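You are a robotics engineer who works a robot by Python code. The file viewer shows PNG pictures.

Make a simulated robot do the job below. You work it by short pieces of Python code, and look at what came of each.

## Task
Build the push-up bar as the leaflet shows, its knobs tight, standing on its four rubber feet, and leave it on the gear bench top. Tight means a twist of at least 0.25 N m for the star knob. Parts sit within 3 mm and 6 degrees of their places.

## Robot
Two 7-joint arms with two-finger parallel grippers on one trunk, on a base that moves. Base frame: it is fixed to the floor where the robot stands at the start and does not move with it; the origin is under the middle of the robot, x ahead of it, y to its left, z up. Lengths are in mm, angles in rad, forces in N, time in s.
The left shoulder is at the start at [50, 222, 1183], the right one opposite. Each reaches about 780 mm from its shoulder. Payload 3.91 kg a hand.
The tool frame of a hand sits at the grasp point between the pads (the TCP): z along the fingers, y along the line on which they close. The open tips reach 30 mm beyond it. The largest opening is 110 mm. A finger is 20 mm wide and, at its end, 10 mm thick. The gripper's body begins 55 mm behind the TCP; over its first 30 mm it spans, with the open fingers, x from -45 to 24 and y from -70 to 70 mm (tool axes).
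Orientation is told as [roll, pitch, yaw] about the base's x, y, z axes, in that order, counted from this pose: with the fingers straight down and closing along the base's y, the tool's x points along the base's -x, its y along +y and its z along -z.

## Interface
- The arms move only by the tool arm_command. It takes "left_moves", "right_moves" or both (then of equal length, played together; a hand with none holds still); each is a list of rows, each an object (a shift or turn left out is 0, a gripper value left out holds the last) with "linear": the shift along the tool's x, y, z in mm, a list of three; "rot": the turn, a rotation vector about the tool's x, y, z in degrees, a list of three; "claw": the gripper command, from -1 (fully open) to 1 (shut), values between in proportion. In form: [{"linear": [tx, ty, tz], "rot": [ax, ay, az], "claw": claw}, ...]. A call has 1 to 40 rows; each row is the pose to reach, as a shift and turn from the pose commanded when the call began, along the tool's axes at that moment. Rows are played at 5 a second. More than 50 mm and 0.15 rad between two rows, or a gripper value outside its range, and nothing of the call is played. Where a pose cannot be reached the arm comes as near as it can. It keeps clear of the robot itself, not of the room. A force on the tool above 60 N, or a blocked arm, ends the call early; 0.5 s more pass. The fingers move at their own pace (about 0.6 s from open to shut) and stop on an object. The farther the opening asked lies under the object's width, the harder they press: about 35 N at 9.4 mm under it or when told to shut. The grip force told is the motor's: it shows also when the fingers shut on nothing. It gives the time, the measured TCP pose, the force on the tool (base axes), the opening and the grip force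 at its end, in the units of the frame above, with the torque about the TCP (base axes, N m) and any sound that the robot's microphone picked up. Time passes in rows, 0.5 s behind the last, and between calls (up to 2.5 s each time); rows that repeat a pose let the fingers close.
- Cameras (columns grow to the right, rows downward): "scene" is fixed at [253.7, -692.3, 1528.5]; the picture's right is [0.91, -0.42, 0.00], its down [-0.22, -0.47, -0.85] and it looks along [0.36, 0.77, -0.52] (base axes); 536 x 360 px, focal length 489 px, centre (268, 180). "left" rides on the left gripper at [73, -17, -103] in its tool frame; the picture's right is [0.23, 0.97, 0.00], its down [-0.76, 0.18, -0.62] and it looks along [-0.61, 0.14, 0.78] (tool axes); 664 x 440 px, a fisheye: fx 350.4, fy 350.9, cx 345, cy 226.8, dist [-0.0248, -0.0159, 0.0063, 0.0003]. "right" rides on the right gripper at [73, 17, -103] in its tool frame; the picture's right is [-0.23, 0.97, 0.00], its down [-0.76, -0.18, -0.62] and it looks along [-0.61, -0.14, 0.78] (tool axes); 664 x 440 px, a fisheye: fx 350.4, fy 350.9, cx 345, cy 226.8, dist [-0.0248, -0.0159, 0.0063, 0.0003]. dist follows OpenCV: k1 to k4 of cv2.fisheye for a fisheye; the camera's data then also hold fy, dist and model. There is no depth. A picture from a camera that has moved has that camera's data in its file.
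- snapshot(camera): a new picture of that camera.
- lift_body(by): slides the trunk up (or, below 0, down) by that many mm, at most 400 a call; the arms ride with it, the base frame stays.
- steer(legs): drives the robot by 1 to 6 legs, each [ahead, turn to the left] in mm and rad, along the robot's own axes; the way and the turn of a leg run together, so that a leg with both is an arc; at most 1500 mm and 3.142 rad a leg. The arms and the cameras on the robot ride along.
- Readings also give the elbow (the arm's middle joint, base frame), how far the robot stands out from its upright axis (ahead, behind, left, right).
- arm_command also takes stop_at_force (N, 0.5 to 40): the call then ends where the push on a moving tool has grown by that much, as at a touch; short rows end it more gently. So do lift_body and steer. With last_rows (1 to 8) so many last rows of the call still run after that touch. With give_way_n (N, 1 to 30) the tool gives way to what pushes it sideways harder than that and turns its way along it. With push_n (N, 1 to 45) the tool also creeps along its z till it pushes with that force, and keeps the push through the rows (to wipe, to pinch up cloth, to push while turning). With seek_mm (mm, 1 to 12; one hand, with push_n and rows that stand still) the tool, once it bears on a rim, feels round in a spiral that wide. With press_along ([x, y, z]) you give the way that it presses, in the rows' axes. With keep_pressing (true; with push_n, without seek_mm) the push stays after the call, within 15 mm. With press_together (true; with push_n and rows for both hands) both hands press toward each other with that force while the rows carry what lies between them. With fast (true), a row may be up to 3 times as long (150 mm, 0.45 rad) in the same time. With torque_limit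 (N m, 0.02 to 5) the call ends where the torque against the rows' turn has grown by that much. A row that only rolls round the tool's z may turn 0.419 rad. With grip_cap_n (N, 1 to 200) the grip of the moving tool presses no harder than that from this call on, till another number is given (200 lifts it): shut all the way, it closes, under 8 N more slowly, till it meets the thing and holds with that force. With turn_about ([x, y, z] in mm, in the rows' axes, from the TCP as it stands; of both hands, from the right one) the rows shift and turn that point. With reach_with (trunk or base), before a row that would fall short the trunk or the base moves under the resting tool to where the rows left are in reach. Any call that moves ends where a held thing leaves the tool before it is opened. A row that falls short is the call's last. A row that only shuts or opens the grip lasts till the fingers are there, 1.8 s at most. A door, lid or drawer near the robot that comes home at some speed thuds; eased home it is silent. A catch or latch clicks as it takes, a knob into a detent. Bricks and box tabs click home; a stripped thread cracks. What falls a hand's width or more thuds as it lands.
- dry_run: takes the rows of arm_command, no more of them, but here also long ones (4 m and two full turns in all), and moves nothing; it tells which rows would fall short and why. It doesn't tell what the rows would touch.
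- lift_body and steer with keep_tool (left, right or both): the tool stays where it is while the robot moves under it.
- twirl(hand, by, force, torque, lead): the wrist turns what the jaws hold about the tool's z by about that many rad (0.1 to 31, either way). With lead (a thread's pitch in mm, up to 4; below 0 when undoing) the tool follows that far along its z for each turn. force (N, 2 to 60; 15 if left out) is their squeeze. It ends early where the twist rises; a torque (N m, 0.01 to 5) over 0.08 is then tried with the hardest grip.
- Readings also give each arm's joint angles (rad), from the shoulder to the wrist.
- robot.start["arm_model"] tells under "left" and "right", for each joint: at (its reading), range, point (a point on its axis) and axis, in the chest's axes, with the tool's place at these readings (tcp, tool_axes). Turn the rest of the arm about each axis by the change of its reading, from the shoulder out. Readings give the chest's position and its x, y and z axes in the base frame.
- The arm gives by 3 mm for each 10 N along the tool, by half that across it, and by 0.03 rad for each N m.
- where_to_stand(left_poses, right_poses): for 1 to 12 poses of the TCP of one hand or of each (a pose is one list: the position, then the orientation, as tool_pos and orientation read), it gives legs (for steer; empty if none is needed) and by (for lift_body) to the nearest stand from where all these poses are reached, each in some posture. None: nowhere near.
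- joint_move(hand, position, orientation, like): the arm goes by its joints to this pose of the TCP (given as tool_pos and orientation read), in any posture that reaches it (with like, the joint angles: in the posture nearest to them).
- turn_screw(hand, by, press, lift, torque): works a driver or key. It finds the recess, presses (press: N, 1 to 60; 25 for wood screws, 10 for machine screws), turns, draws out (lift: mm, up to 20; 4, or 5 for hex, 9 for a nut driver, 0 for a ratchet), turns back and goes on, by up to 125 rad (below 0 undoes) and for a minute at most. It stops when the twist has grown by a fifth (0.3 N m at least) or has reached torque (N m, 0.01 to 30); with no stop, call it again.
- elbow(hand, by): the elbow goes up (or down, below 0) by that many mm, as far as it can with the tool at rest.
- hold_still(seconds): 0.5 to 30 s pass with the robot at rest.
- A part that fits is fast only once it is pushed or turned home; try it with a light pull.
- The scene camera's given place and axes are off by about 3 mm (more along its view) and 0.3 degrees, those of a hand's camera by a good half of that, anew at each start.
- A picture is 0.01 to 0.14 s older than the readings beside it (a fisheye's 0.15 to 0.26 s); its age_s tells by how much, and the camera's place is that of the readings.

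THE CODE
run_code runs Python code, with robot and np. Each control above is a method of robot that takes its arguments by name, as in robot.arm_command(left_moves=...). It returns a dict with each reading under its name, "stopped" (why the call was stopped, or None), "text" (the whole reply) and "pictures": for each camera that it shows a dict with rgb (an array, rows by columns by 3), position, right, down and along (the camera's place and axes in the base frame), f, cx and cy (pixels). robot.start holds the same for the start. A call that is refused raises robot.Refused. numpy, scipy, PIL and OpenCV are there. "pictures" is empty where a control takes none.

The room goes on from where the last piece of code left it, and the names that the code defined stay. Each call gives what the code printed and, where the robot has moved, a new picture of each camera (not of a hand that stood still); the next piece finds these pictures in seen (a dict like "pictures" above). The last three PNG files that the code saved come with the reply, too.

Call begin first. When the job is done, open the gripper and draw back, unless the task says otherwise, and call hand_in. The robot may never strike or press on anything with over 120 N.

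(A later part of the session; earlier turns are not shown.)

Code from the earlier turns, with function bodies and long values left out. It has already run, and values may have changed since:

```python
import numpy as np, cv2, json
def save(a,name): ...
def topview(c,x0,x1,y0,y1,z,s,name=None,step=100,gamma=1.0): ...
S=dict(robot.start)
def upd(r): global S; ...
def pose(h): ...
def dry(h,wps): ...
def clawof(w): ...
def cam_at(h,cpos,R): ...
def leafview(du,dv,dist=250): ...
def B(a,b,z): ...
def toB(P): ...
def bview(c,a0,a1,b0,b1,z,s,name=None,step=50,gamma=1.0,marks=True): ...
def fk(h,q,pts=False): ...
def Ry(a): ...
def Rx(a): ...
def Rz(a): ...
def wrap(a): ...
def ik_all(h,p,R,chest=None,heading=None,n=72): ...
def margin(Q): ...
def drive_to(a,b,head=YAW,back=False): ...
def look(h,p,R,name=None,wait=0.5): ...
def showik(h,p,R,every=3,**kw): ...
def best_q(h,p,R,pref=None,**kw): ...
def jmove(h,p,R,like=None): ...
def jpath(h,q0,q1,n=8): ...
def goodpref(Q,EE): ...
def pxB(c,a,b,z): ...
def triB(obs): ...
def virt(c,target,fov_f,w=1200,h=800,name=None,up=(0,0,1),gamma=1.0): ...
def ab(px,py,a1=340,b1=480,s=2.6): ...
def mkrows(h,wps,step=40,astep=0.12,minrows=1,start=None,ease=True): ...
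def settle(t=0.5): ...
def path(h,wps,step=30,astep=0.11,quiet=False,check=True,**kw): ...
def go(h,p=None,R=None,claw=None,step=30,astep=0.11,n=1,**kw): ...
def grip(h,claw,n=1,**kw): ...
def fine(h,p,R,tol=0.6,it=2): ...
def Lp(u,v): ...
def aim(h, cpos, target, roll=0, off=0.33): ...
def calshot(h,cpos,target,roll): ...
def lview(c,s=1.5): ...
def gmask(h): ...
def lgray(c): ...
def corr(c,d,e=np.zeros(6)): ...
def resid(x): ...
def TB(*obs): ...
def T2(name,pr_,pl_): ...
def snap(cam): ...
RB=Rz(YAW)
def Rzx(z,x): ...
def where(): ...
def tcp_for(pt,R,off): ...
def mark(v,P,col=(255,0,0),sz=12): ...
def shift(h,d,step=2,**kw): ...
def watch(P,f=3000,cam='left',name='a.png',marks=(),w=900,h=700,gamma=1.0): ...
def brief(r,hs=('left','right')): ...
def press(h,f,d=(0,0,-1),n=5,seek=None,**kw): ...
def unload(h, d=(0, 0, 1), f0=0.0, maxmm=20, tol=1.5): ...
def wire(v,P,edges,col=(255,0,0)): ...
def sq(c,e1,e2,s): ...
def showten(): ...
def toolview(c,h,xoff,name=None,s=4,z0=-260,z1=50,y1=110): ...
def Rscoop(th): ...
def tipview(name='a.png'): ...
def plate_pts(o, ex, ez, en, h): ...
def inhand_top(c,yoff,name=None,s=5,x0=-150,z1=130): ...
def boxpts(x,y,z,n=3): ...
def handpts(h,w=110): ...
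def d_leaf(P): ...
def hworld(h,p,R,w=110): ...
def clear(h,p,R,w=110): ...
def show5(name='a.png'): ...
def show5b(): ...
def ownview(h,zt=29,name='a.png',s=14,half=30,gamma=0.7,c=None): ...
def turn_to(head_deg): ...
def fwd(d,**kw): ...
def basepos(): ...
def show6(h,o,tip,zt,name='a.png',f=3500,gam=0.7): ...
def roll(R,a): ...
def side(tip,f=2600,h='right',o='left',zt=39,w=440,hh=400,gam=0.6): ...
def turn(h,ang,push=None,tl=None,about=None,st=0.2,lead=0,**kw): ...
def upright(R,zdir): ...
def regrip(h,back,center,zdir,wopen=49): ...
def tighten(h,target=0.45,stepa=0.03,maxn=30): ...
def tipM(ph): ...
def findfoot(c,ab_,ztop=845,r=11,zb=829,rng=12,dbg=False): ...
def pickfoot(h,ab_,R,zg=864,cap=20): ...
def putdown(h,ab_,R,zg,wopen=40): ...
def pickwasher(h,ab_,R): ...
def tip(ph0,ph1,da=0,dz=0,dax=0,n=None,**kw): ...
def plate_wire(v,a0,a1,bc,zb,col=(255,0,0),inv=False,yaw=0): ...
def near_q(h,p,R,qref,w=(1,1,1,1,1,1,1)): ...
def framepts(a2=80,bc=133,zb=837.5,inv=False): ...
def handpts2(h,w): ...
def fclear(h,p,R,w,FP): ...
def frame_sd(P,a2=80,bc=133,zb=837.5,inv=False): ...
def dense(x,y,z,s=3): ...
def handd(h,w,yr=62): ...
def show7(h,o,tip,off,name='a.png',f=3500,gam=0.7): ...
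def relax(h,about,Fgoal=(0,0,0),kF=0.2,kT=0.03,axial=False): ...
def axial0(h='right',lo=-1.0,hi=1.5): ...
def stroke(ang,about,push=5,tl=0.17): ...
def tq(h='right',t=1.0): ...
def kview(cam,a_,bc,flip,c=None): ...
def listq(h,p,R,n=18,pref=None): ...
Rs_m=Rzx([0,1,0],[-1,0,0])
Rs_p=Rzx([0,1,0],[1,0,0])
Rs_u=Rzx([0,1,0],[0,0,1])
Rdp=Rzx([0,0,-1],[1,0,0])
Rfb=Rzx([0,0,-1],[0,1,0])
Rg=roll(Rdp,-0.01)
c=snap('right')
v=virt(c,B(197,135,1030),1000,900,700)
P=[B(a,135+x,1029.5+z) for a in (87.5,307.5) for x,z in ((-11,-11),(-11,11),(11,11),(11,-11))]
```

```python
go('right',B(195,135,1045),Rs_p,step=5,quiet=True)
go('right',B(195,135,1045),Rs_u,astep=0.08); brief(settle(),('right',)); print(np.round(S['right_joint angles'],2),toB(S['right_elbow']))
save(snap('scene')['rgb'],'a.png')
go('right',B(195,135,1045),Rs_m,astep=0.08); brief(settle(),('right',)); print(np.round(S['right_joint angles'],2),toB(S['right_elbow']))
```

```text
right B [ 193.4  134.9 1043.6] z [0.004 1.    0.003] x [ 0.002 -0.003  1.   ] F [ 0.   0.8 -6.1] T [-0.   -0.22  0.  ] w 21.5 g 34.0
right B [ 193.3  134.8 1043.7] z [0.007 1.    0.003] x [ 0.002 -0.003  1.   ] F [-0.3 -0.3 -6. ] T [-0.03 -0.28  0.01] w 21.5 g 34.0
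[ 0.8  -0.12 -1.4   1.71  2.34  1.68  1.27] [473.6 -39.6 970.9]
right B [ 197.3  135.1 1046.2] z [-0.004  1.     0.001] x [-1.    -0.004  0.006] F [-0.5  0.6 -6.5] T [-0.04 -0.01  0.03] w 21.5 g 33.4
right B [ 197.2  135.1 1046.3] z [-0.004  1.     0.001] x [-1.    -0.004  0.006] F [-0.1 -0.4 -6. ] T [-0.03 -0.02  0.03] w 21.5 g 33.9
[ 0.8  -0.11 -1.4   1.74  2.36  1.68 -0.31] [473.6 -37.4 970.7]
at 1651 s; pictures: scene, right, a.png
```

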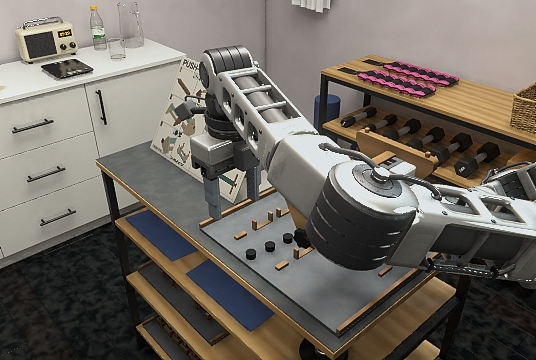

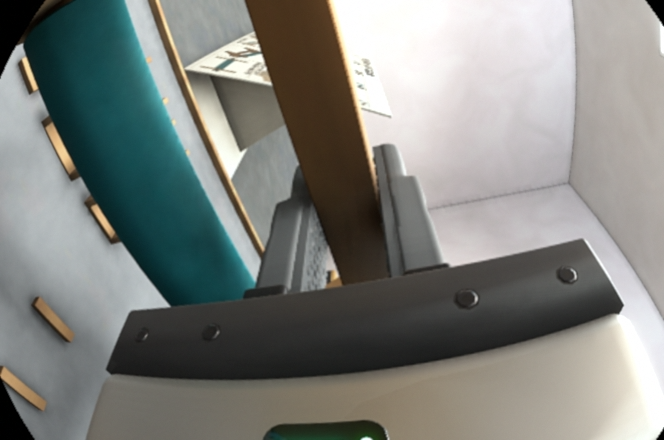

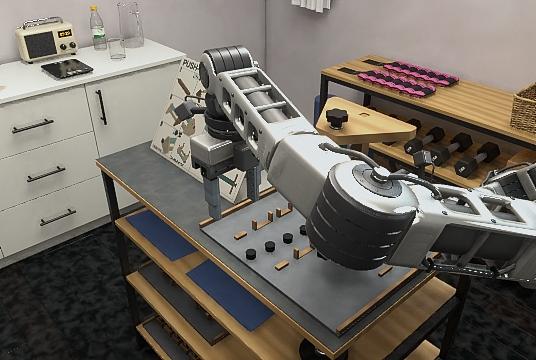

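```python
go('right',B(194,95,975),Rs_m,step=15); print(np.round(S['right_joint angles'],2),toB(S['right_elbow']))
go('right',B(194,95,942),Rs_m,step=5,stop_at_force=3); settle(); fine('right',B(194,95,941),Rs_m,tol=1.2,it=1)
c=snap('right'); v=virt(c,B(200,100,860),700,900,650,name='a.png')
for i in range(10):
    r=shift('right',[0,0,-2],step=1,quiet=True); r=settle(); brief(r,('right',))
    if r['right_ft_force'][2]>0: break
```

```text
right B [192.6  96.1 975.3] z [-0.002  1.     0.   ] x [-1.    -0.002 -0.006] F [-0.1 -0.5 -6.3] T [-0.01 -0.01  0.02] w 21.5 g 33.6
[ 0.67 -0.1  -1.54  1.66  2.22  1.7  -0.18] [475.3 -69.8 941.2]
right B [193.9  92.9 940.9] z [-0.004  1.     0.   ] x [-1.    -0.004 -0.003] F [-0.1 -0.3 -6.7] T [-0.03 -0.02 -0.01] w 21.5 g 33.8
right at [194.6  95.5 941.2] err [0.6 0.5 0.2] [-0.002  0.004 -0.006]
right B [195.   96.6 938.9] z [ 0.006  1.    -0.001] x [-1.     0.006  0.004] F [ 0.3  0.3 -7.5] T [-0.03 -0.03  0.02] w 21.5 g 34.0
right B [194.7  96.6 937.7] z [ 0.006  1.    -0.001] x [-1.     0.006  0.004] F [ 0.2 -0.1 -7.1] T [-0.08 -0.03 -0.02] w 21.5 g 33.9
right B [196.1  96.3 935.2] z [ 0.006  1.    -0.001] x [-1.     0.006  0.004] F [ 0.3 -0.7 -6.7] T [ 0.01 -0.01 -0.04] w 21.5 g 33.5
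right B [194.6  94.9 932.6] z [ 0.006  1.    -0.001] x [-1.     0.006  0.004] F [-0.6 -0.9 -6.1] T [-0.05 -0.03 -0.04] w 21.5 g 33.7
right B [194.7  95.3 931.6] z [0.006 1.    0.001] x [-1.     0.006  0.003] F [ 0.5  0.9 -1.5] T [-0.02 -0.1  -0.01] w 21.5 g 34.2
right B [195.4  96.1 931.2] z [0.006 1.    0.001] x [-1.     0.006  0.003] F [-0.2 -0.2  2.3] T [-0.01 -0.14 -0.01] w 21.5 g 33.9
at 1664 s; pictures: scene, right, a.png
```

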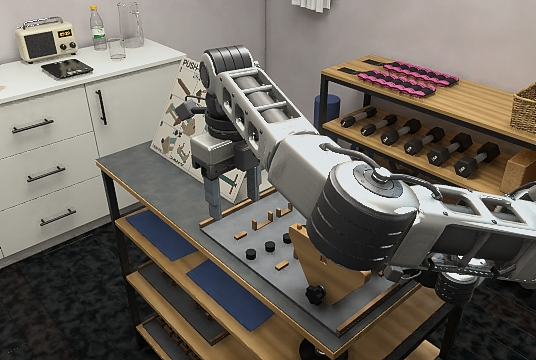

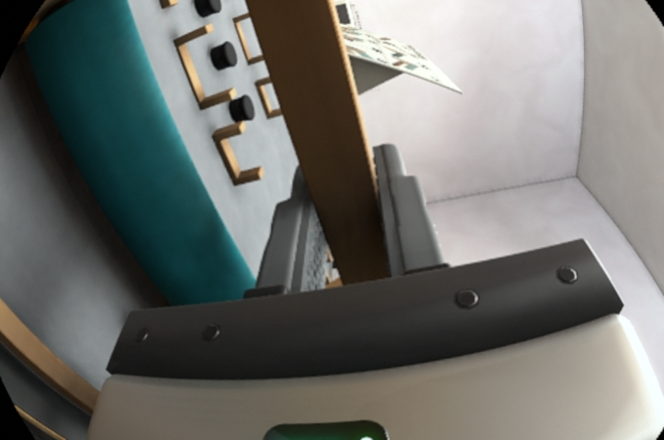

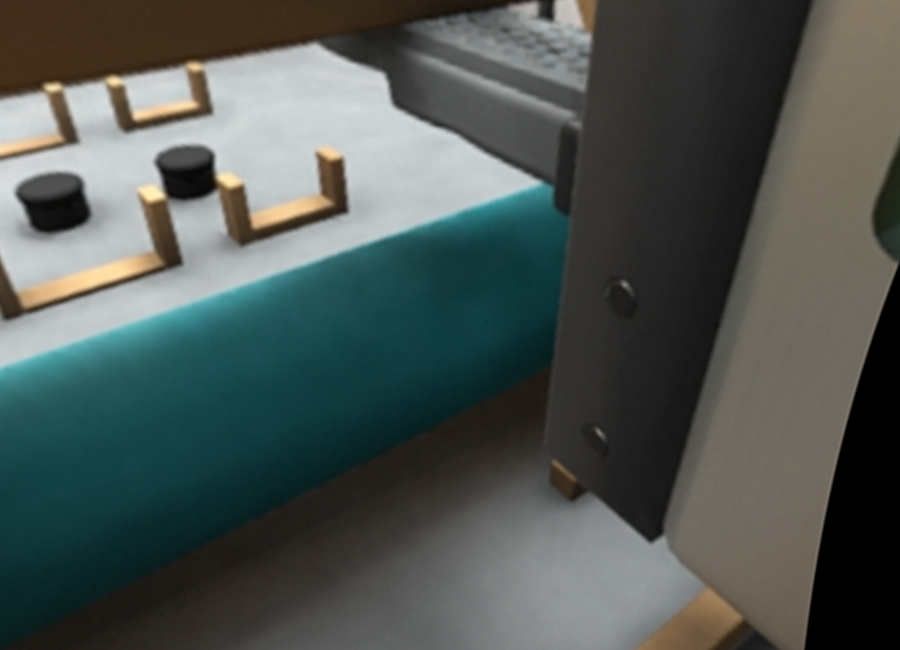

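```python
PEG0=[(74,172.5),(74,29.5),(312,29.5),(312,172.5)]
go('left',B(20,172,1100),Rfb,step=25,quiet=True,claw=clawof(40))
ims=[]; CP=[]
for k,(a_,b_) in enumerate(PEG0):
    go('left',B(a_,b_,1050),Rfb,step=30,quiet=True)
    go('left',B(a_,b_,1022),Rfb,step=8,quiet=True); settle()
    c=snap('left'); CP.append(c); print(k,toB(pose('left')[0]),np.round(S['left_joint angles'],2),toB(S['left_elbow']))
    ims.append(bview(c,a_-22,a_+22,b_-22,b_+22,967.5,11,step=10))
    if k<3: go('left',B(a_,b_,1050),Rfb,step=15,quiet=True)
save(np.vstack([np.hstack([ims[3],ims[2]]),np.hstack([ims[0],ims[1]])]),'a.png')
```

```text
0 [  72.9  172.8 1021.7] [ 1.93  0.74 -1.96  1.58 -1.31  1.43  0.73] [-104.1  -52.9 1248.3]
1 [  74.5   28.8 1022.2] [ 2.07  1.05 -2.    2.21 -1.37  1.44  1.05] [-166.  -133.6 1245.2]
2 [ 311.4   29.8 1021. ] [ 1.99  0.22 -1.85  1.91 -1.23  1.28  1.53] [  36.8    4.7 1289.6]
3 [ 311.7  172.3 1023. ] [ 1.85  0.1  -1.86  1.28 -1.23  1.42  1.08] [  65.8   21.7 1251.5]
at 1685 s; pictures: scene, left, a.png
```

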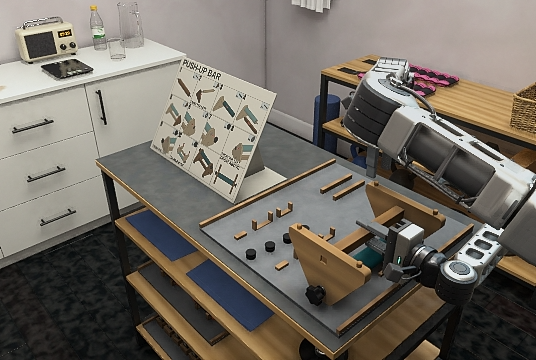

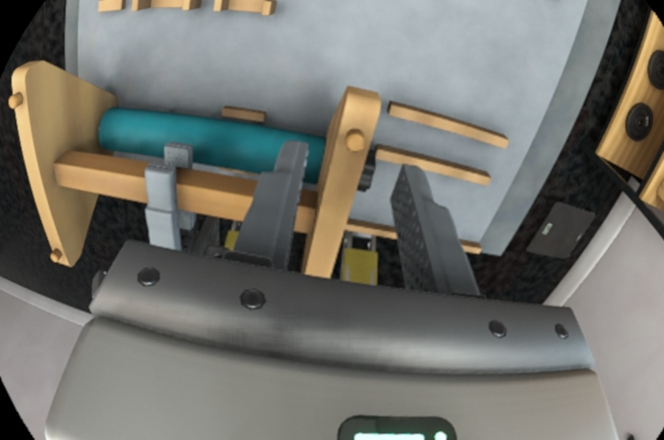

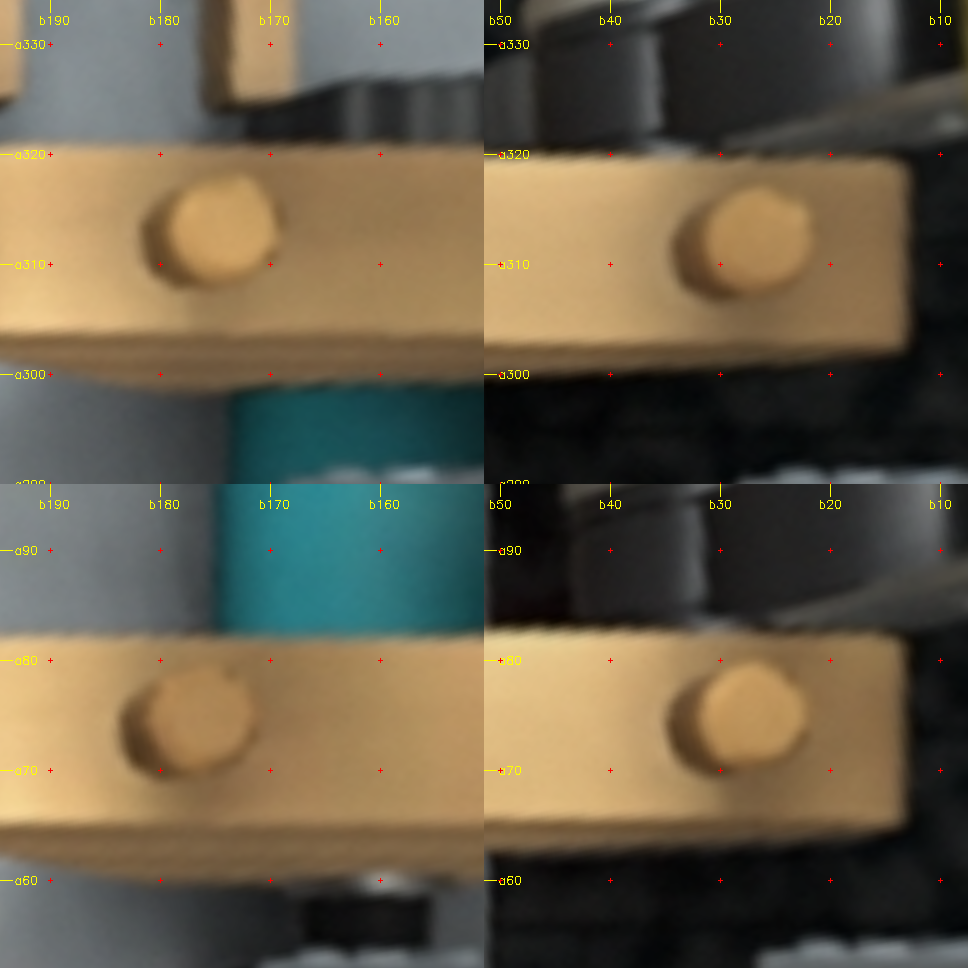

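```python
PEG=[(74.7,176.0),(75.1,27.2),(312.2,26.7),(313.2,174.3)]
FEET=[(46,291),(95,284),(144.5,280),(196,275.5)]
go('left',B(312,180,1050),Rfb,step=15,quiet=True)
go('left',B(200,278,1030),Rfb,step=25,quiet=True)
go('left',B(196,277,950),Rfb,step=25,quiet=True)
zg,im=pickfoot('left',FEET[3],Rfb); print(zg)
a=ownview('left',zt=20,name=None,s=10,gamma=0.5); save(a,'a.png'); save(im,'b.png')
```

```text
foot at [195.75 273.75]
left at [195.8 274.9 880.9] err [0.  1.2 0.9] [-0.005 -0.008  0.003]
left B [196.4 273.  863.2] z [-0.002  0.007 -1.   ] x [0.006 1.    0.007] F [ 0.7 -0.3  0.5] T [-0.01  0.02  0.  ] w 22.6 g 17.2
863.2
at 1702 s; pictures: scene, left, a.png, b.png
```

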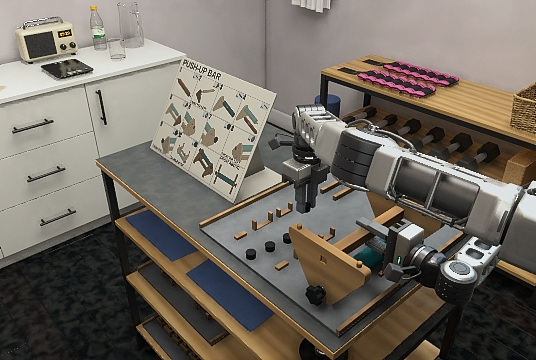

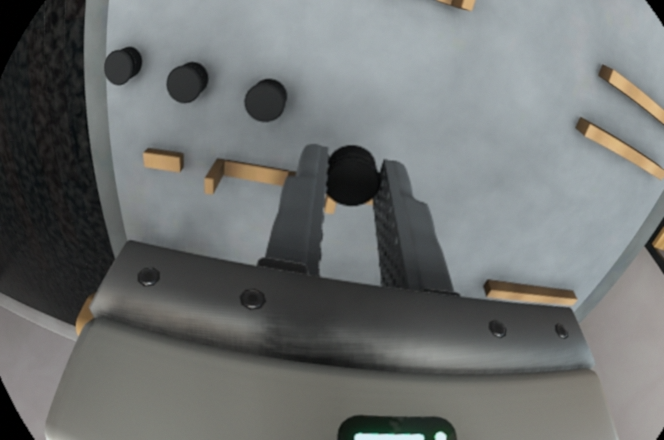

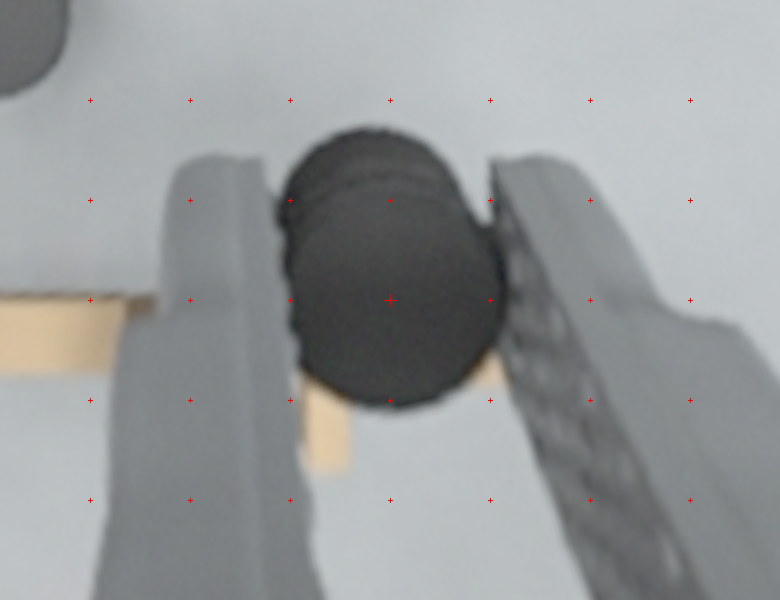

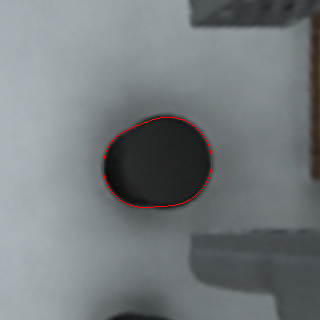

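```python
def overpeg(k,off,zb,name='a.png'):
    a_,b_=PEG[k]; p,_=pose('left')
    go('left',np.r_[p[:2],1045],Rfb,step=25,quiet=True)
    go('left',B(a_-off[1],b_-off[0],1045),Rfb,step=25,quiet=True)
    go('left',B(a_-off[1],b_-off[0],1032),Rfb,step=4,quiet=True); settle()
    c=snap('left'); return bview(c,a_-22,a_+22,b_-22,b_+22,967.5,11,step=10)
grip('left',1,n=3,grip_cap_n=200)
im=overpeg(3,(0.3,0),34.2)
a_,b_=PEG[3]
go('left',B(a_,b_-0.3,1008),Rfb,step=3,quiet=True); fine('left',B(a_,b_-0.3,1007),Rfb,tol=0.8)
vr=watch(B(a_,b_,968),f=4500,cam='right',name=None,w=600,h=484,marks=[B(a_,b_,967.5)],gamma=0.8)
ow=ownview('left',zt=39.5,name=None,s=8,half=30.25,gamma=0.6)
save(np.hstack([im,vr['rgb'],ow[:484]]),'a.png')
```

```text
left B [194.5 274.3 927.9] z [-0.001 -0.004 -1.   ] x [-0.004  1.    -0.004] F [-0.6 -0.7  0.2] T [-0.   -0.01  0.  ] w 22.1 g 33.7
left at [ 313.   172.5 1007.5] err [-0.2 -1.5  0.5] [-0.002  0.003  0.003]
at 1713 s; pictures: scene, left, a.png
```

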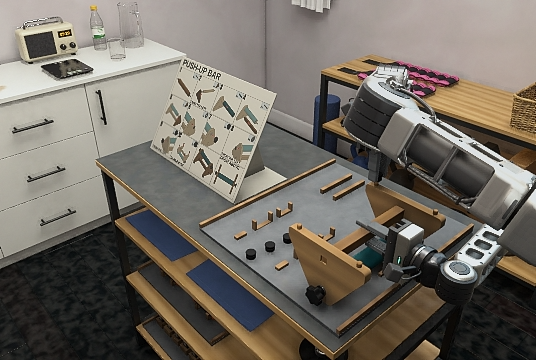

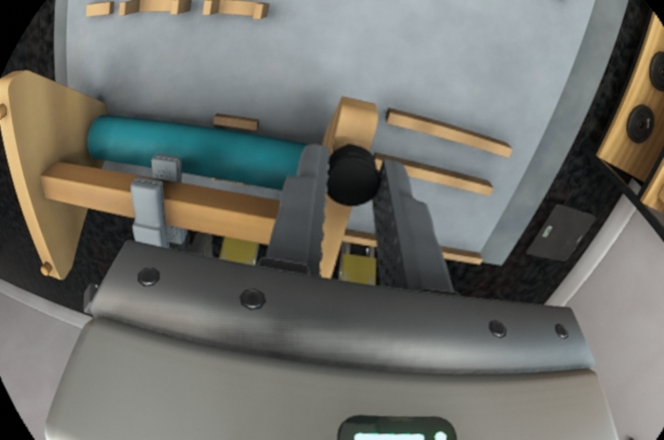

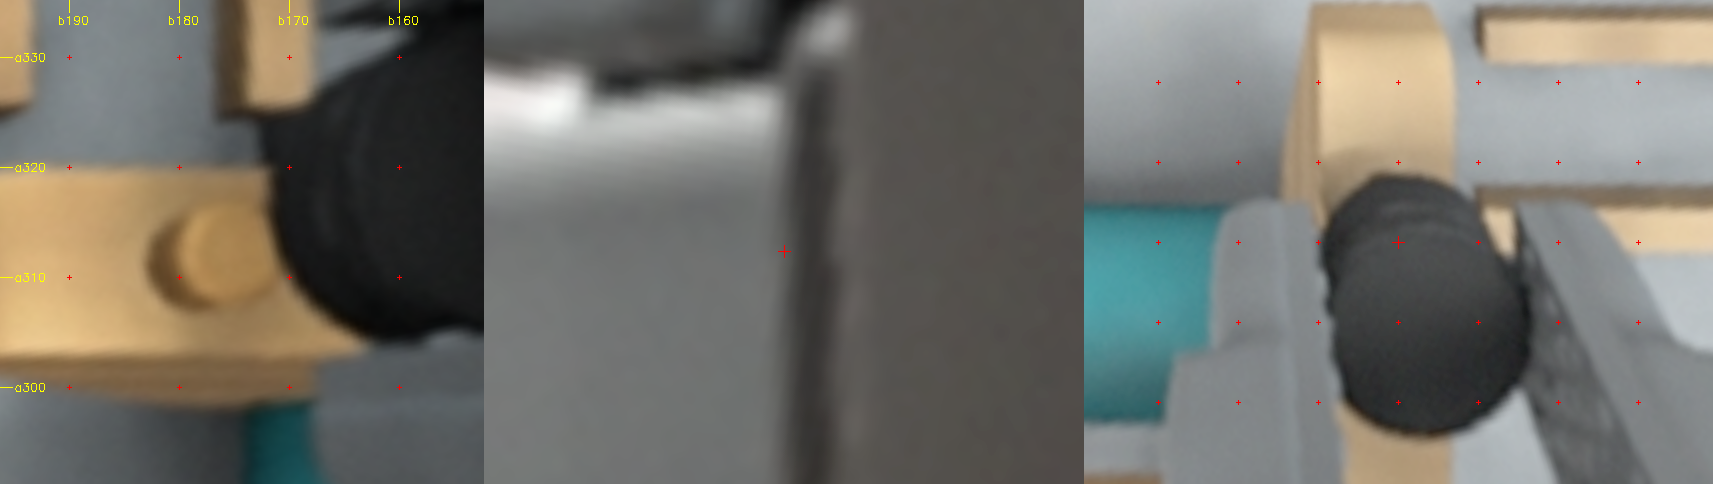

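```python
shift('left',[-0.4,2.0,-1],step=0.7); settle()
r=shift('left',[0,0,-15],step=0.7,stop_at_force=3); brief(settle())
c=snap('scene'); virt(c,B(312,174,968),5000,700,560,name='a.png',gamma=0.7)
```

```text
left B [ 313.   176.  1007.1] z [-0.002 -0.001 -1.   ] x [-0.     1.    -0.001] F [-0.3  0.1 -0.1] T [0.02 0.01 0.  ] w 22.1 g 33.8
left B [ 312.5  174.6 1000.5] z [-0.001 -0.002 -1.   ] x [-0.003  1.    -0.002] F [-0.8  0.7  1. ] T [-0.01 -0.02  0.02] w 22.1 g 33.8
   t 1717.2 | stopped in row 12 (left hand): the force on the tool changed by as much as was asked; the commanded pose now lies on the row's line, as far along as the tool got
left B [ 312.6  174.6 1000.5] z [-0.001 -0.002 -1.   ] x [-0.003  1.    -0.002] F [ 0.8 -0.5  0.5] T [-0.03 -0.03 -0.01] w 22.1 g 33.7
right B [196.3  95.4 931.6] z [ 0.006  1.    -0.001] x [-1.     0.006  0.004] F [-0.   0.6 -0.6] T [ 0.   -0.02  0.02] w 21.5 g 34.1
at 1718 s; pictures: scene, left, a.png
```

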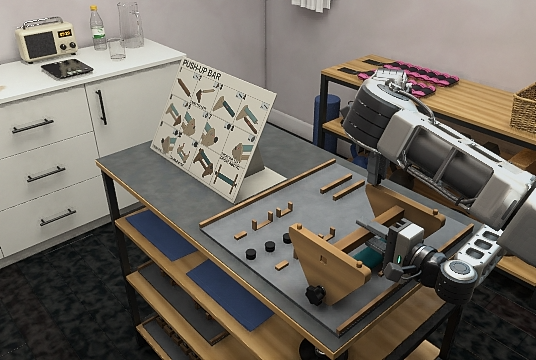

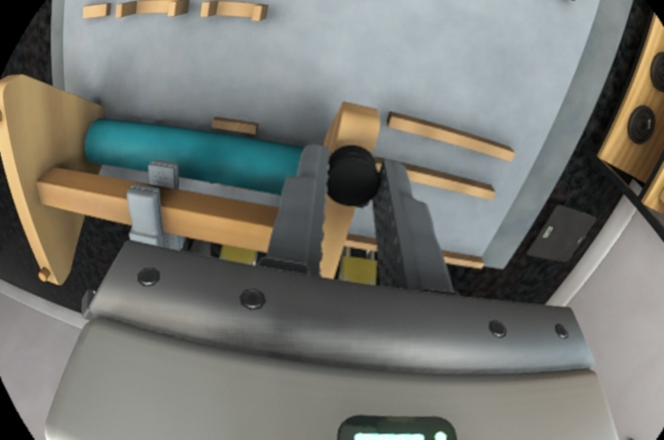

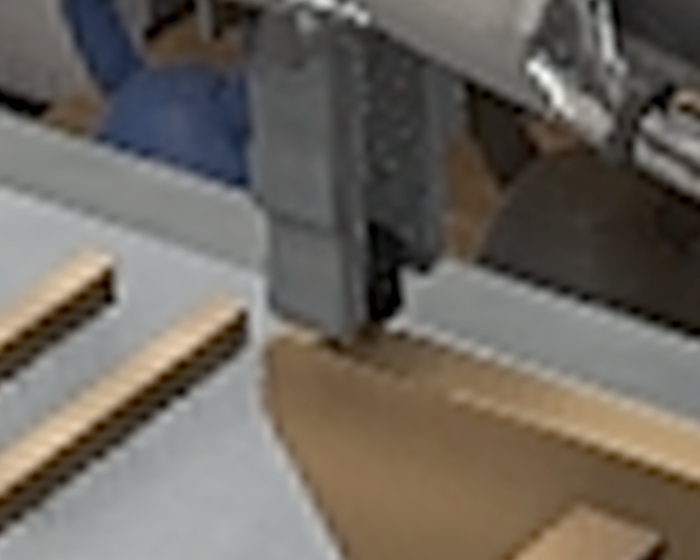

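```python
r=press('left',8,n=12); brief(r,('right',))
```

```text
left B [312.9 176.5 992.7] z [-0.003 -0.    -1.   ] x [-0.003  1.    -0.   ] F [ 0.4 -0.   8.2] T [-0.05  0.13  0.01] w 22.1 g 33.8
   t 1720.3 | heard: snap
right B [195.1  97.3 930.9] z [0.002 1.    0.001] x [-1.     0.002  0.004] F [ 0.9  2.4 -1.4] T [-0.03 -0.05  0.2 ] w 21.5 g 33.7
   t 1720.3 | heard: snap
at 1720 s; pictures: scene, left
```

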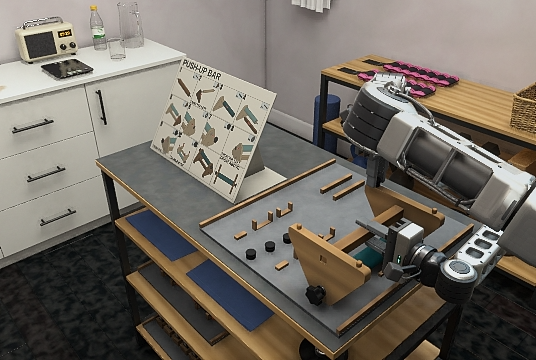

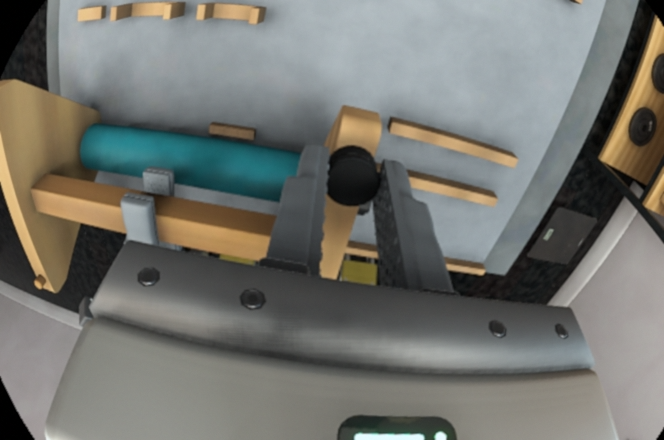

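```python
def pulltest(h='left',f=2.5):
    z0=pose(h)[0][2]
    for i in range(8):
        r=settle(); Fz=r[h+'_ft_force'][2]
        if Fz<-f: break
        shift(h,[0,0,float(np.clip((Fz+f)*0.35,0.8,2.5))],step=0.8,quiet=True)
    print('pull',Fz,'rise %.1f'%(pose(h)[0][2]-z0)); return Fz
r=press('left',11,n=5); brief(r,('right',))
Fz=pulltest()
shift('left',[0,0,-1.2],step=0.6,quiet=True)
grip('left',clawof(36),n=2)
shift('left',[0,0,22],step=4,quiet=True); settle()
a=bview(snap('left'),313-25,313+25,175-25,175+25,974,10,step=10,gamma=0.6)
c=snap('scene'); v=virt(c,B(312,174,968),5000,700,500,gamma=0.7); save(np.hstack([a,v['rgb']]),'a.png'); brief(settle())
```

```text
left B [312.9 176.7 992.6] z [-0.004  0.004 -1.   ] x [-0.003  1.     0.004] F [ 0.4  1.1 10.2] T [-0.01  0.12 -0.02] w 22.1 g 33.5
right B [195.1  97.3 930.9] z [0.001 1.    0.001] x [-1.     0.001  0.004] F [ 0.4  2.1 -0.3] T [-0.03 -0.11  0.2 ] w 21.5 g 34.3
pull -3.4 rise 0.8
left B [313.3 175.1 993. ] z [-0.003 -0.004 -1.   ] x [-0.003  1.    -0.004] F [ 0.2  0.3 -0.2] T [-0.01  0.03  0.  ] w 36.0 g 0.0
left B [ 311.7  177.  1016.5] z [-0.005 -0.004 -1.   ] x [-0.003  1.    -0.004] F [-0.3 -0.3  0.3] T [-0.01 -0.03  0.01] w 36.0 g 0.0
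right B [196.6  97.2 931.3] z [0.008 1.    0.001] x [-1.     0.008  0.005] F [ 1.2  0.4 -1.2] T [-0.02 -0.02 -0.02] w 21.5 g 34.1
at 1732 s; pictures: scene, left, a.png
```

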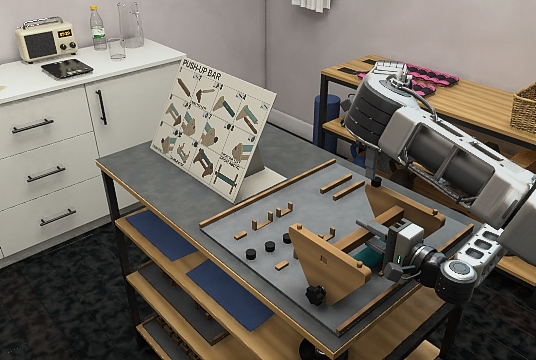

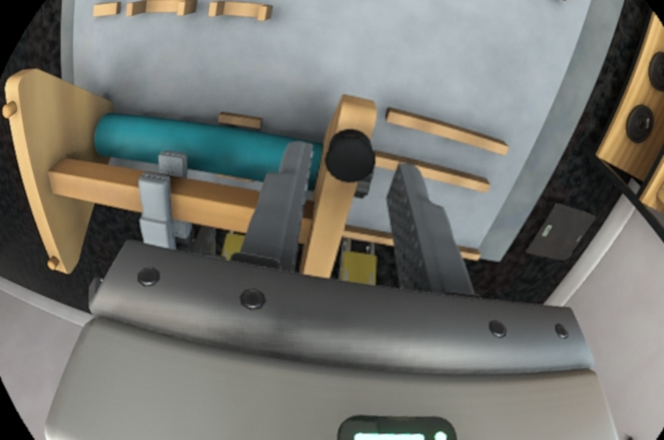

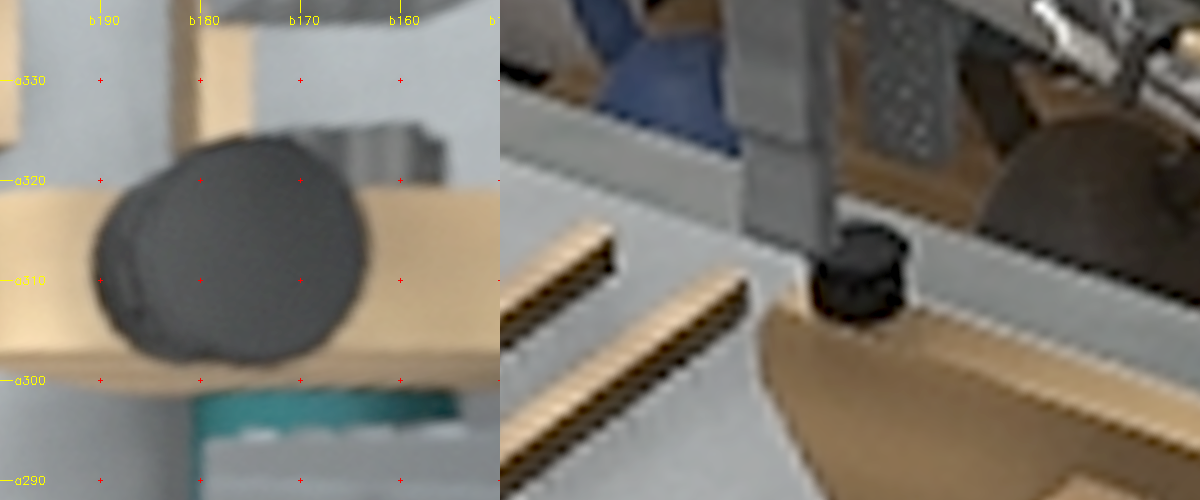

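```python
def fetch(j,k):
    p,_=pose('left'); go('left',np.r_[p[:2],1050],Rfb,step=15,quiet=True,claw=clawof(40))
    a_,b_=FEET[j]
    go('left',B(a_,b_,1025),Rfb,step=28,quiet=True)
    go('left',B(a_,b_,950),Rfb,step=25,quiet=True)
    zg,im=pickfoot('left',FEET[j],Rfb); grip('left',1,n=3,grip_cap_n=200)
    ow=ownview('left',zt=20,name=None,s=8,half=30.25,gamma=0.5)
    go('left',B(a_,b_-5,1020),Rfb,step=25,quiet=True)
    a_,b_=PEG[k]
    go('left',B(a_,b_+40,1045),Rfb,step=28,quiet=True)
    go('left',B(a_,b_-8,1030),Rfb,step=12,quiet=True); settle(); settle()
    ims=[bview(snap('left'),a_-22,a_+22,b_-22,b_+22,967.5,11,step=10)]
    save(np.hstack([ow[:484]]+ims),'a.png'); return zg
zg=fetch(2,2); print(zg)
```

```text
foot at [145.25 278.5 ]
left at [144.7 277.4 880.3] err [-0.5 -1.1  0.3] [ 0.001 -0.002 -0.004]
left B [146.5 280.2 864.5] z [-0.002  0.003 -1.   ] x [-0.004  1.     0.003] F [-1.8 -0.3  0.4] T [ 0.01  0.02 -0.02] w 22.3 g 17.2
left B [145.7 278.8 928.9] z [-0.001 -0.003 -1.   ] x [ 0.003  1.    -0.003] F [-0.2 -0.5  0. ] T [-0.02  0.05 -0.01] w 22.2 g 33.7
864.5
at 1758 s; pictures: scene, left, a.png
```

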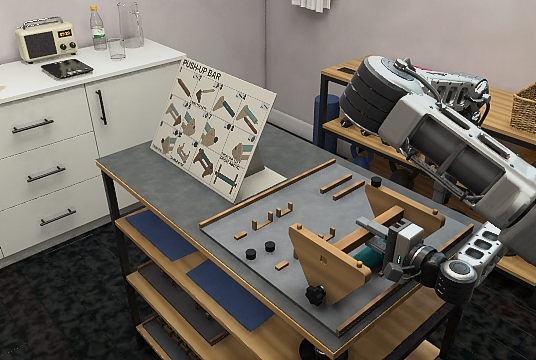

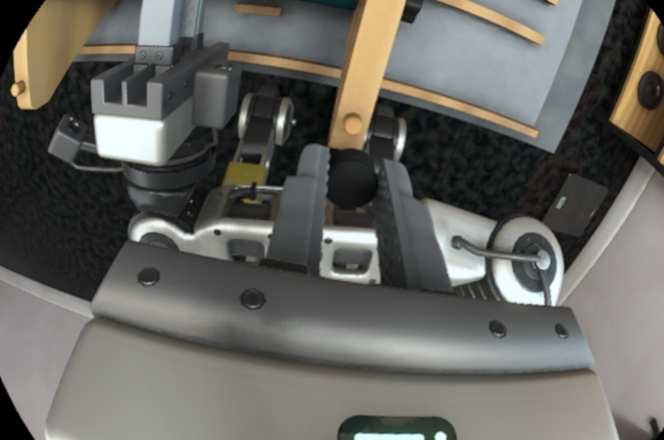

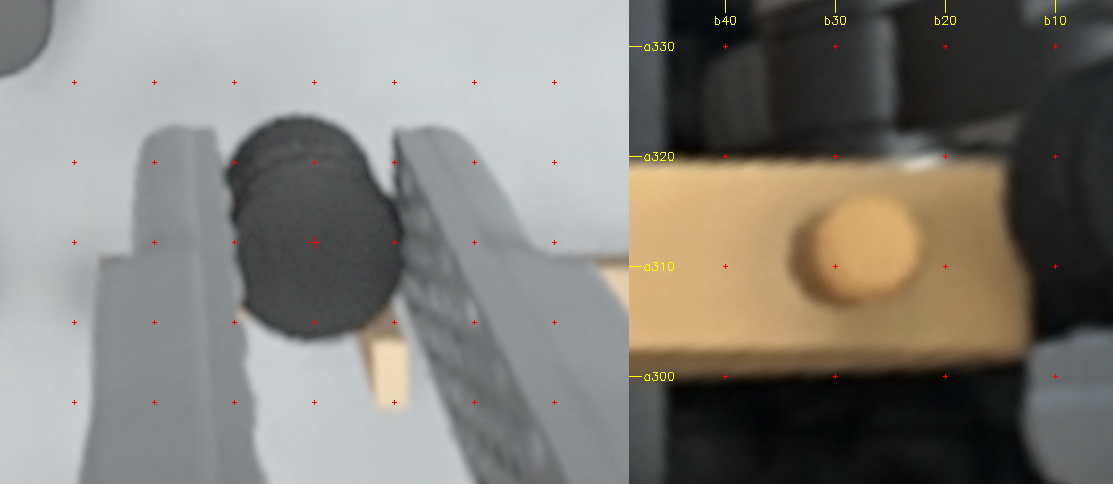

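```python
def seat(a_,b_,zg):
    zt=967.5+zg-829
    go('left',B(a_,b_,zt+9),Rfb,step=3,quiet=True); fine('left',B(a_,b_,zt+4),Rfb,tol=0.8,it=3)
    r=shift('left',[0,0,-12],step=0.7,stop_at_force=3); settle()
    r=press('left',8,n=12); brief(r,('right',)); print('foot bottom z %.1f'%(pose('left')[0][2]-(zg-829)))
    return 'snap' in r['text']
def finishfoot(k):
    r=press('left',11,n=4); Fz=pulltest()
    if Fz>-2.4: raise RuntimeError('not holding')
    shift('left',[0,0,-1.2],step=0.6,quiet=True); grip('left',clawof(36),n=2)
    shift('left',[0,0,22],step=4,quiet=True); settle(); a_,b_=PEG[k]
    a=bview(snap('left'),a_-25,a_+25,b_-25,b_+25,974,10,step=10,gamma=0.6)
    v=virt(snap('scene'),B(a_,b_,968),5000,700,500,gamma=0.7); save(np.hstack([a,v['rgb']]),'b.png')
ok=seat(311.7,28.0,zg); print(ok)
if ok: finishfoot(2)
```

```text
left at [ 312.9   29.9 1005.4] err [ 1.2  1.9 -1.6] [-0.003  0.001  0.006]
left B [ 312.1   29.8 1002.2] z [-0.002 -0.003 -1.   ] x [-0.006  1.    -0.003] F [0.7 0.1 0.2] T [-0.02  0.02  0.02] w 22.2 g 33.7
   t 1766.3 | stopped in row 11 (left hand): the force on the tool changed by as much as was asked; the commanded pose now lies on the row's line, as far along as the tool got
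left B [312.2  29.  995.1] z [-0.004  0.005 -1.   ] x [-0.006  1.     0.005] F [-0.3 -1.6  0.5] T [-0.08  0.11  0.  ] w 22.2 g 34.4
   t 1769.7 | heard: snap
right B [195.1  96.  931.1] z [0.004 1.    0.001] x [-1.     0.004  0.004] F [-0.9 -0.1 -4.5] T [-0.01 -0.14  0.05] w 21.5 g 34.0
   t 1769.7 | heard: snap
foot bottom z 959.6
True
left B [312.3  28.4 994.8] z [-0.001  0.006 -1.   ] x [-0.007  1.     0.006] F [-0.7 -4.4 12.9] T [-0.04  0.16  0.02] w 22.2 g 34.0
pull -3.1 rise 2.8
left B [312.4  29.3 995.7] z [-0.002  0.008 -1.   ] x [-0.008  1.     0.008] F [-0.5  0.3 -0.5] T [-0.01  0.   -0.02] w 35.9 g 0.2
at 1780 s; pictures: scene, left, b.png
```

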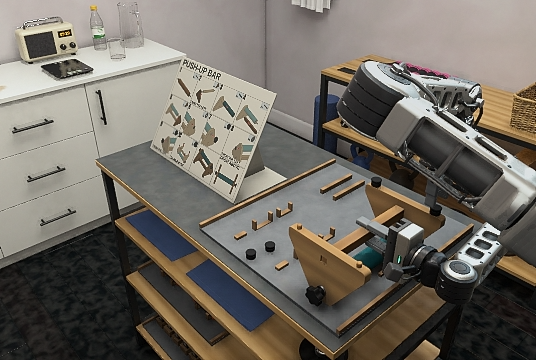

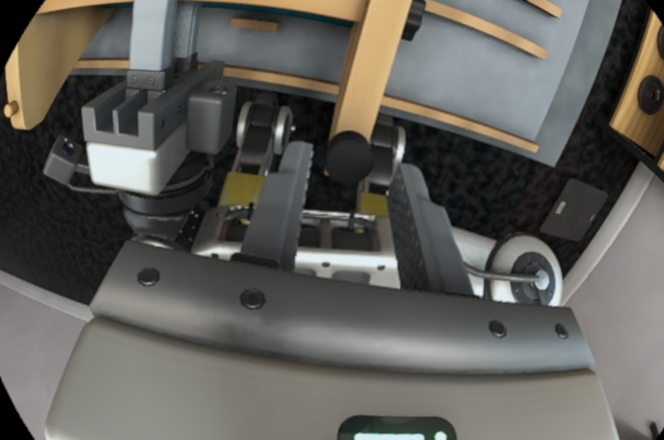

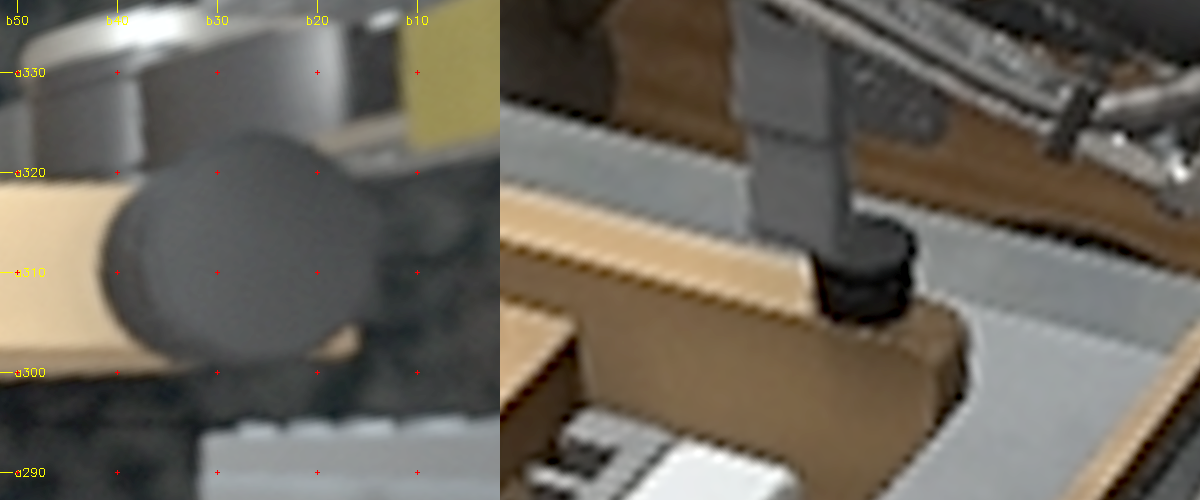

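```python
def rightdown():
    for i in range(4):
        r=settle(); Fz=r['right_ft_force'][2]
        if Fz>-0.5: break
        shift('right',[0,0,-0.9],step=0.9,quiet=True)
    brief(r,('right',))
rightdown()
zg=fetch(1,0); print(zg)
```

```text
right B [194.5  96.2 931.3] z [0.008 1.    0.001] x [-1.     0.008  0.002] F [-0.1 -0.8  0.8] T [-0.05 -0.11 -0.1 ] w 21.5 g 33.9
foot at [ 94.75 283.  ]
left at [ 94.5 281.7 881.3] err [-0.2 -1.3  1.3] [-0.002  0.     0.005]
left B [ 94.6 283.4 863.2] z [-0.002 -0.002 -1.   ] x [ 0.003  1.    -0.002] F [ 0.5  0.  -0.1] T [0.01 0.01 0.01] w 22.4 g 16.6
left B [ 94.5 283.5 929.2] z [ 0.003  0.005 -1.   ] x [0.003 1.    0.005] F [ 0.9  0.3 -1. ] T [-0.03  0.02 -0.01] w 22.0 g 33.5
863.2
at 1808 s; pictures: scene, left, a.png
```

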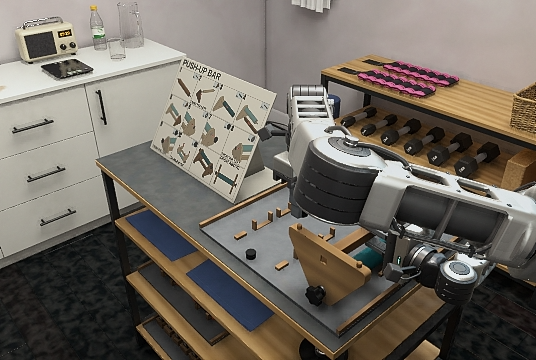

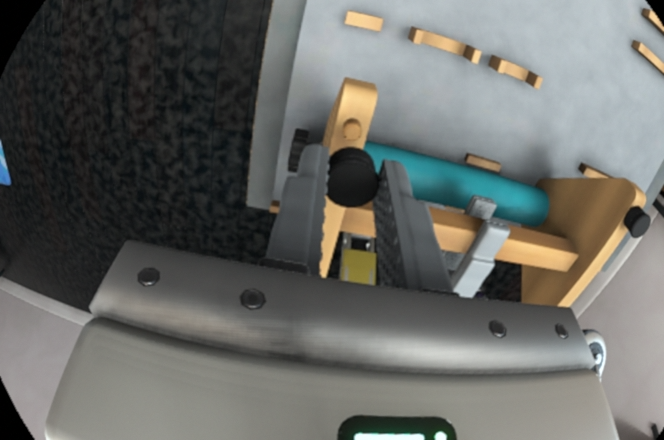

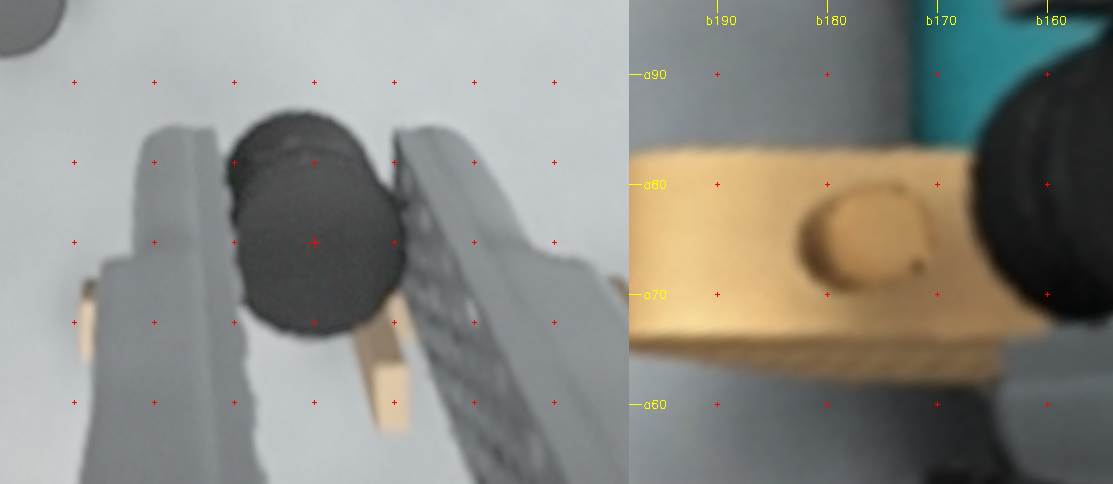

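```python
ok=seat(75.2,175.1,zg); print(ok)
if ok:
    finishfoot(0); rightdown()
    zg=fetch(0,1); print(zg)
```

```text
left at [  75.3  175.4 1007.1] err [0.1 0.3 1.4] [ 0.005  0.002 -0.001]
left B [  75.9  176.2 1002.1] z [ 0.001  0.004 -1.   ] x [0.002 1.    0.004] F [-0.8 -0.3 -0.2] T [0.   0.01 0.03] w 22.0 g 33.2
   t 1816.3 | stopped in row 11 (left hand): the force on the tool changed by as much as was asked; the commanded pose now lies on the row's line, as far along as the tool got
left B [  76.1  178.  1000.3] z [-0.004  0.011 -1.   ] x [0.002 1.    0.011] F [-2.3  1.3  9. ] T [ 0.04  0.14 -0.01] w 22.0 g 33.1
right B [195.9  95.9 931.3] z [ 0.012  1.    -0.001] x [-1.     0.012  0.005] F [-0.2  2.  -0.7] T [-0.03 -0.03 -0.2 ] w 21.5 g 34.0
foot bottom z 966.1
False
at 1819 s; pictures: scene, left
```

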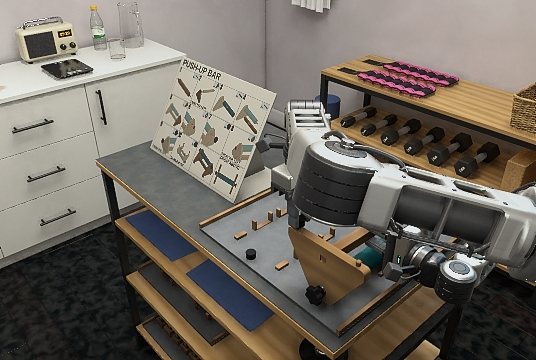

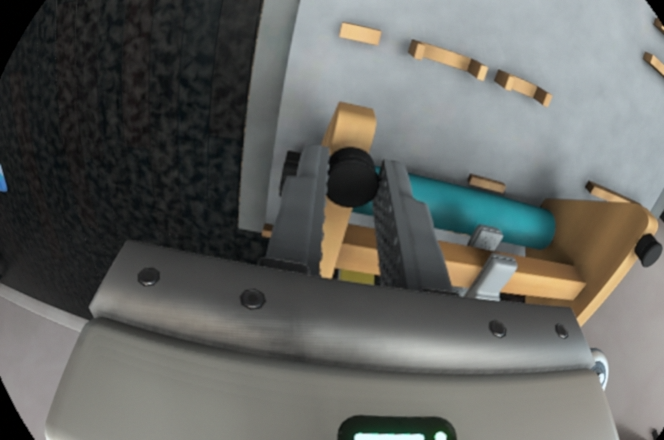

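```python
shift('left',[0,0,6],step=1); settle()
shift('left',[-1.3,0.3,0],step=0.5); settle()
r=shift('left',[0,0,-8],step=0.7,stop_at_force=3); settle()
r=press('left',8,n=12); brief(r,('right',)); print('foot bottom z %.1f'%(pose('left')[0][2]-(zg-829)))
ok='snap' in r['text']
```

```text
left B [  75.9  175.6 1000.2] z [ 0.     0.004 -1.   ] x [0.001 1.    0.004] F [-1.7  0.3  0.1] T [-0.01  0.06  0.01] w 22.0 g 33.1
left B [  76.4  174.6 1001.3] z [ 0.002  0.004 -1.   ] x [0.003 1.    0.004] F [ 0.5 -0.2  0.5] T [ 0.02 -0.02  0.  ] w 22.0 g 33.9
left B [ 75.  175.9 993.6] z [ 0.004  0.003 -1.   ] x [0.003 1.    0.003] F [-1.  -0.1  2.1] T [-0.04 -0.04 -0.01] w 22.0 g 32.5
   t 1825.5 | heard: snap
left B [ 75.1 176.2 993.3] z [ 0.004  0.01  -1.   ] x [0.001 1.    0.01 ] F [-0.8  1.8  7.9] T [ 0.    0.   -0.06] w 22.0 g 33.5
right B [195.6  95.8 931.3] z [0.009 1.    0.   ] x [-1.     0.009  0.005] F [ 0.7  2.1 -1.8] T [-0.02 -0.09 -0.14] w 21.5 g 34.0
foot bottom z 959.1
at 1829 s; pictures: scene, left
```

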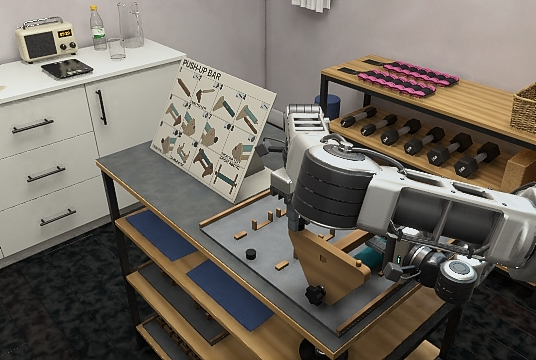

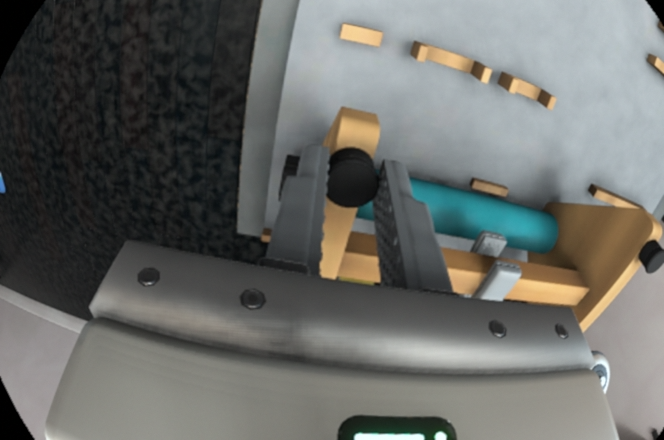

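```python
finishfoot(0); rightdown()
zg=fetch(0,1); print(zg)
```

```text
left B [ 76.4 178.4 993.4] z [ 0.004  0.01  -1.   ] x [0.001 1.    0.01 ] F [-2.5  1.2 10.3] T [-0.02  0.03 -0.02] w 22.0 g 33.3
pull -3.1 rise 0.3
left B [ 75.  177.4 993.5] z [-0.002 -0.006 -1.   ] x [ 0.003  1.    -0.006] F [-0.1 -0.2  0.6] T [-0.02 -0.    0.01] w 36.0 g 0.1
right B [194.4  95.3 930.9] z [0.007 1.    0.003] x [-1.     0.007  0.002] F [-0.1  0.3 -0.1] T [-0.01 -0.13 -0.05] w 21.5 g 33.9
foot at [ 46.5 290.5]
left at [ 45.9 289.7 879.8] err [-0.6 -0.8 -0.2] [ 0.009 -0.003 -0.007]
left B [ 47.  290.2 863.5] z [-0.003  0.001 -1.   ] x [-0.003  1.     0.001] F [-0.1  0.2  0. ] T [ 0.03 -0.02  0.01] w 22.1 g 20.4
left B [ 47.7 290.3 928.6] z [ 0.003 -0.003 -1.   ] x [-0.002  1.    -0.003] F [ 0.5 -0.8 -0.6] T [ 0.01  0.03 -0.02] w 21.6 g 34.1
863.5
at 1865 s; pictures: scene, left, b.png, a.png
```

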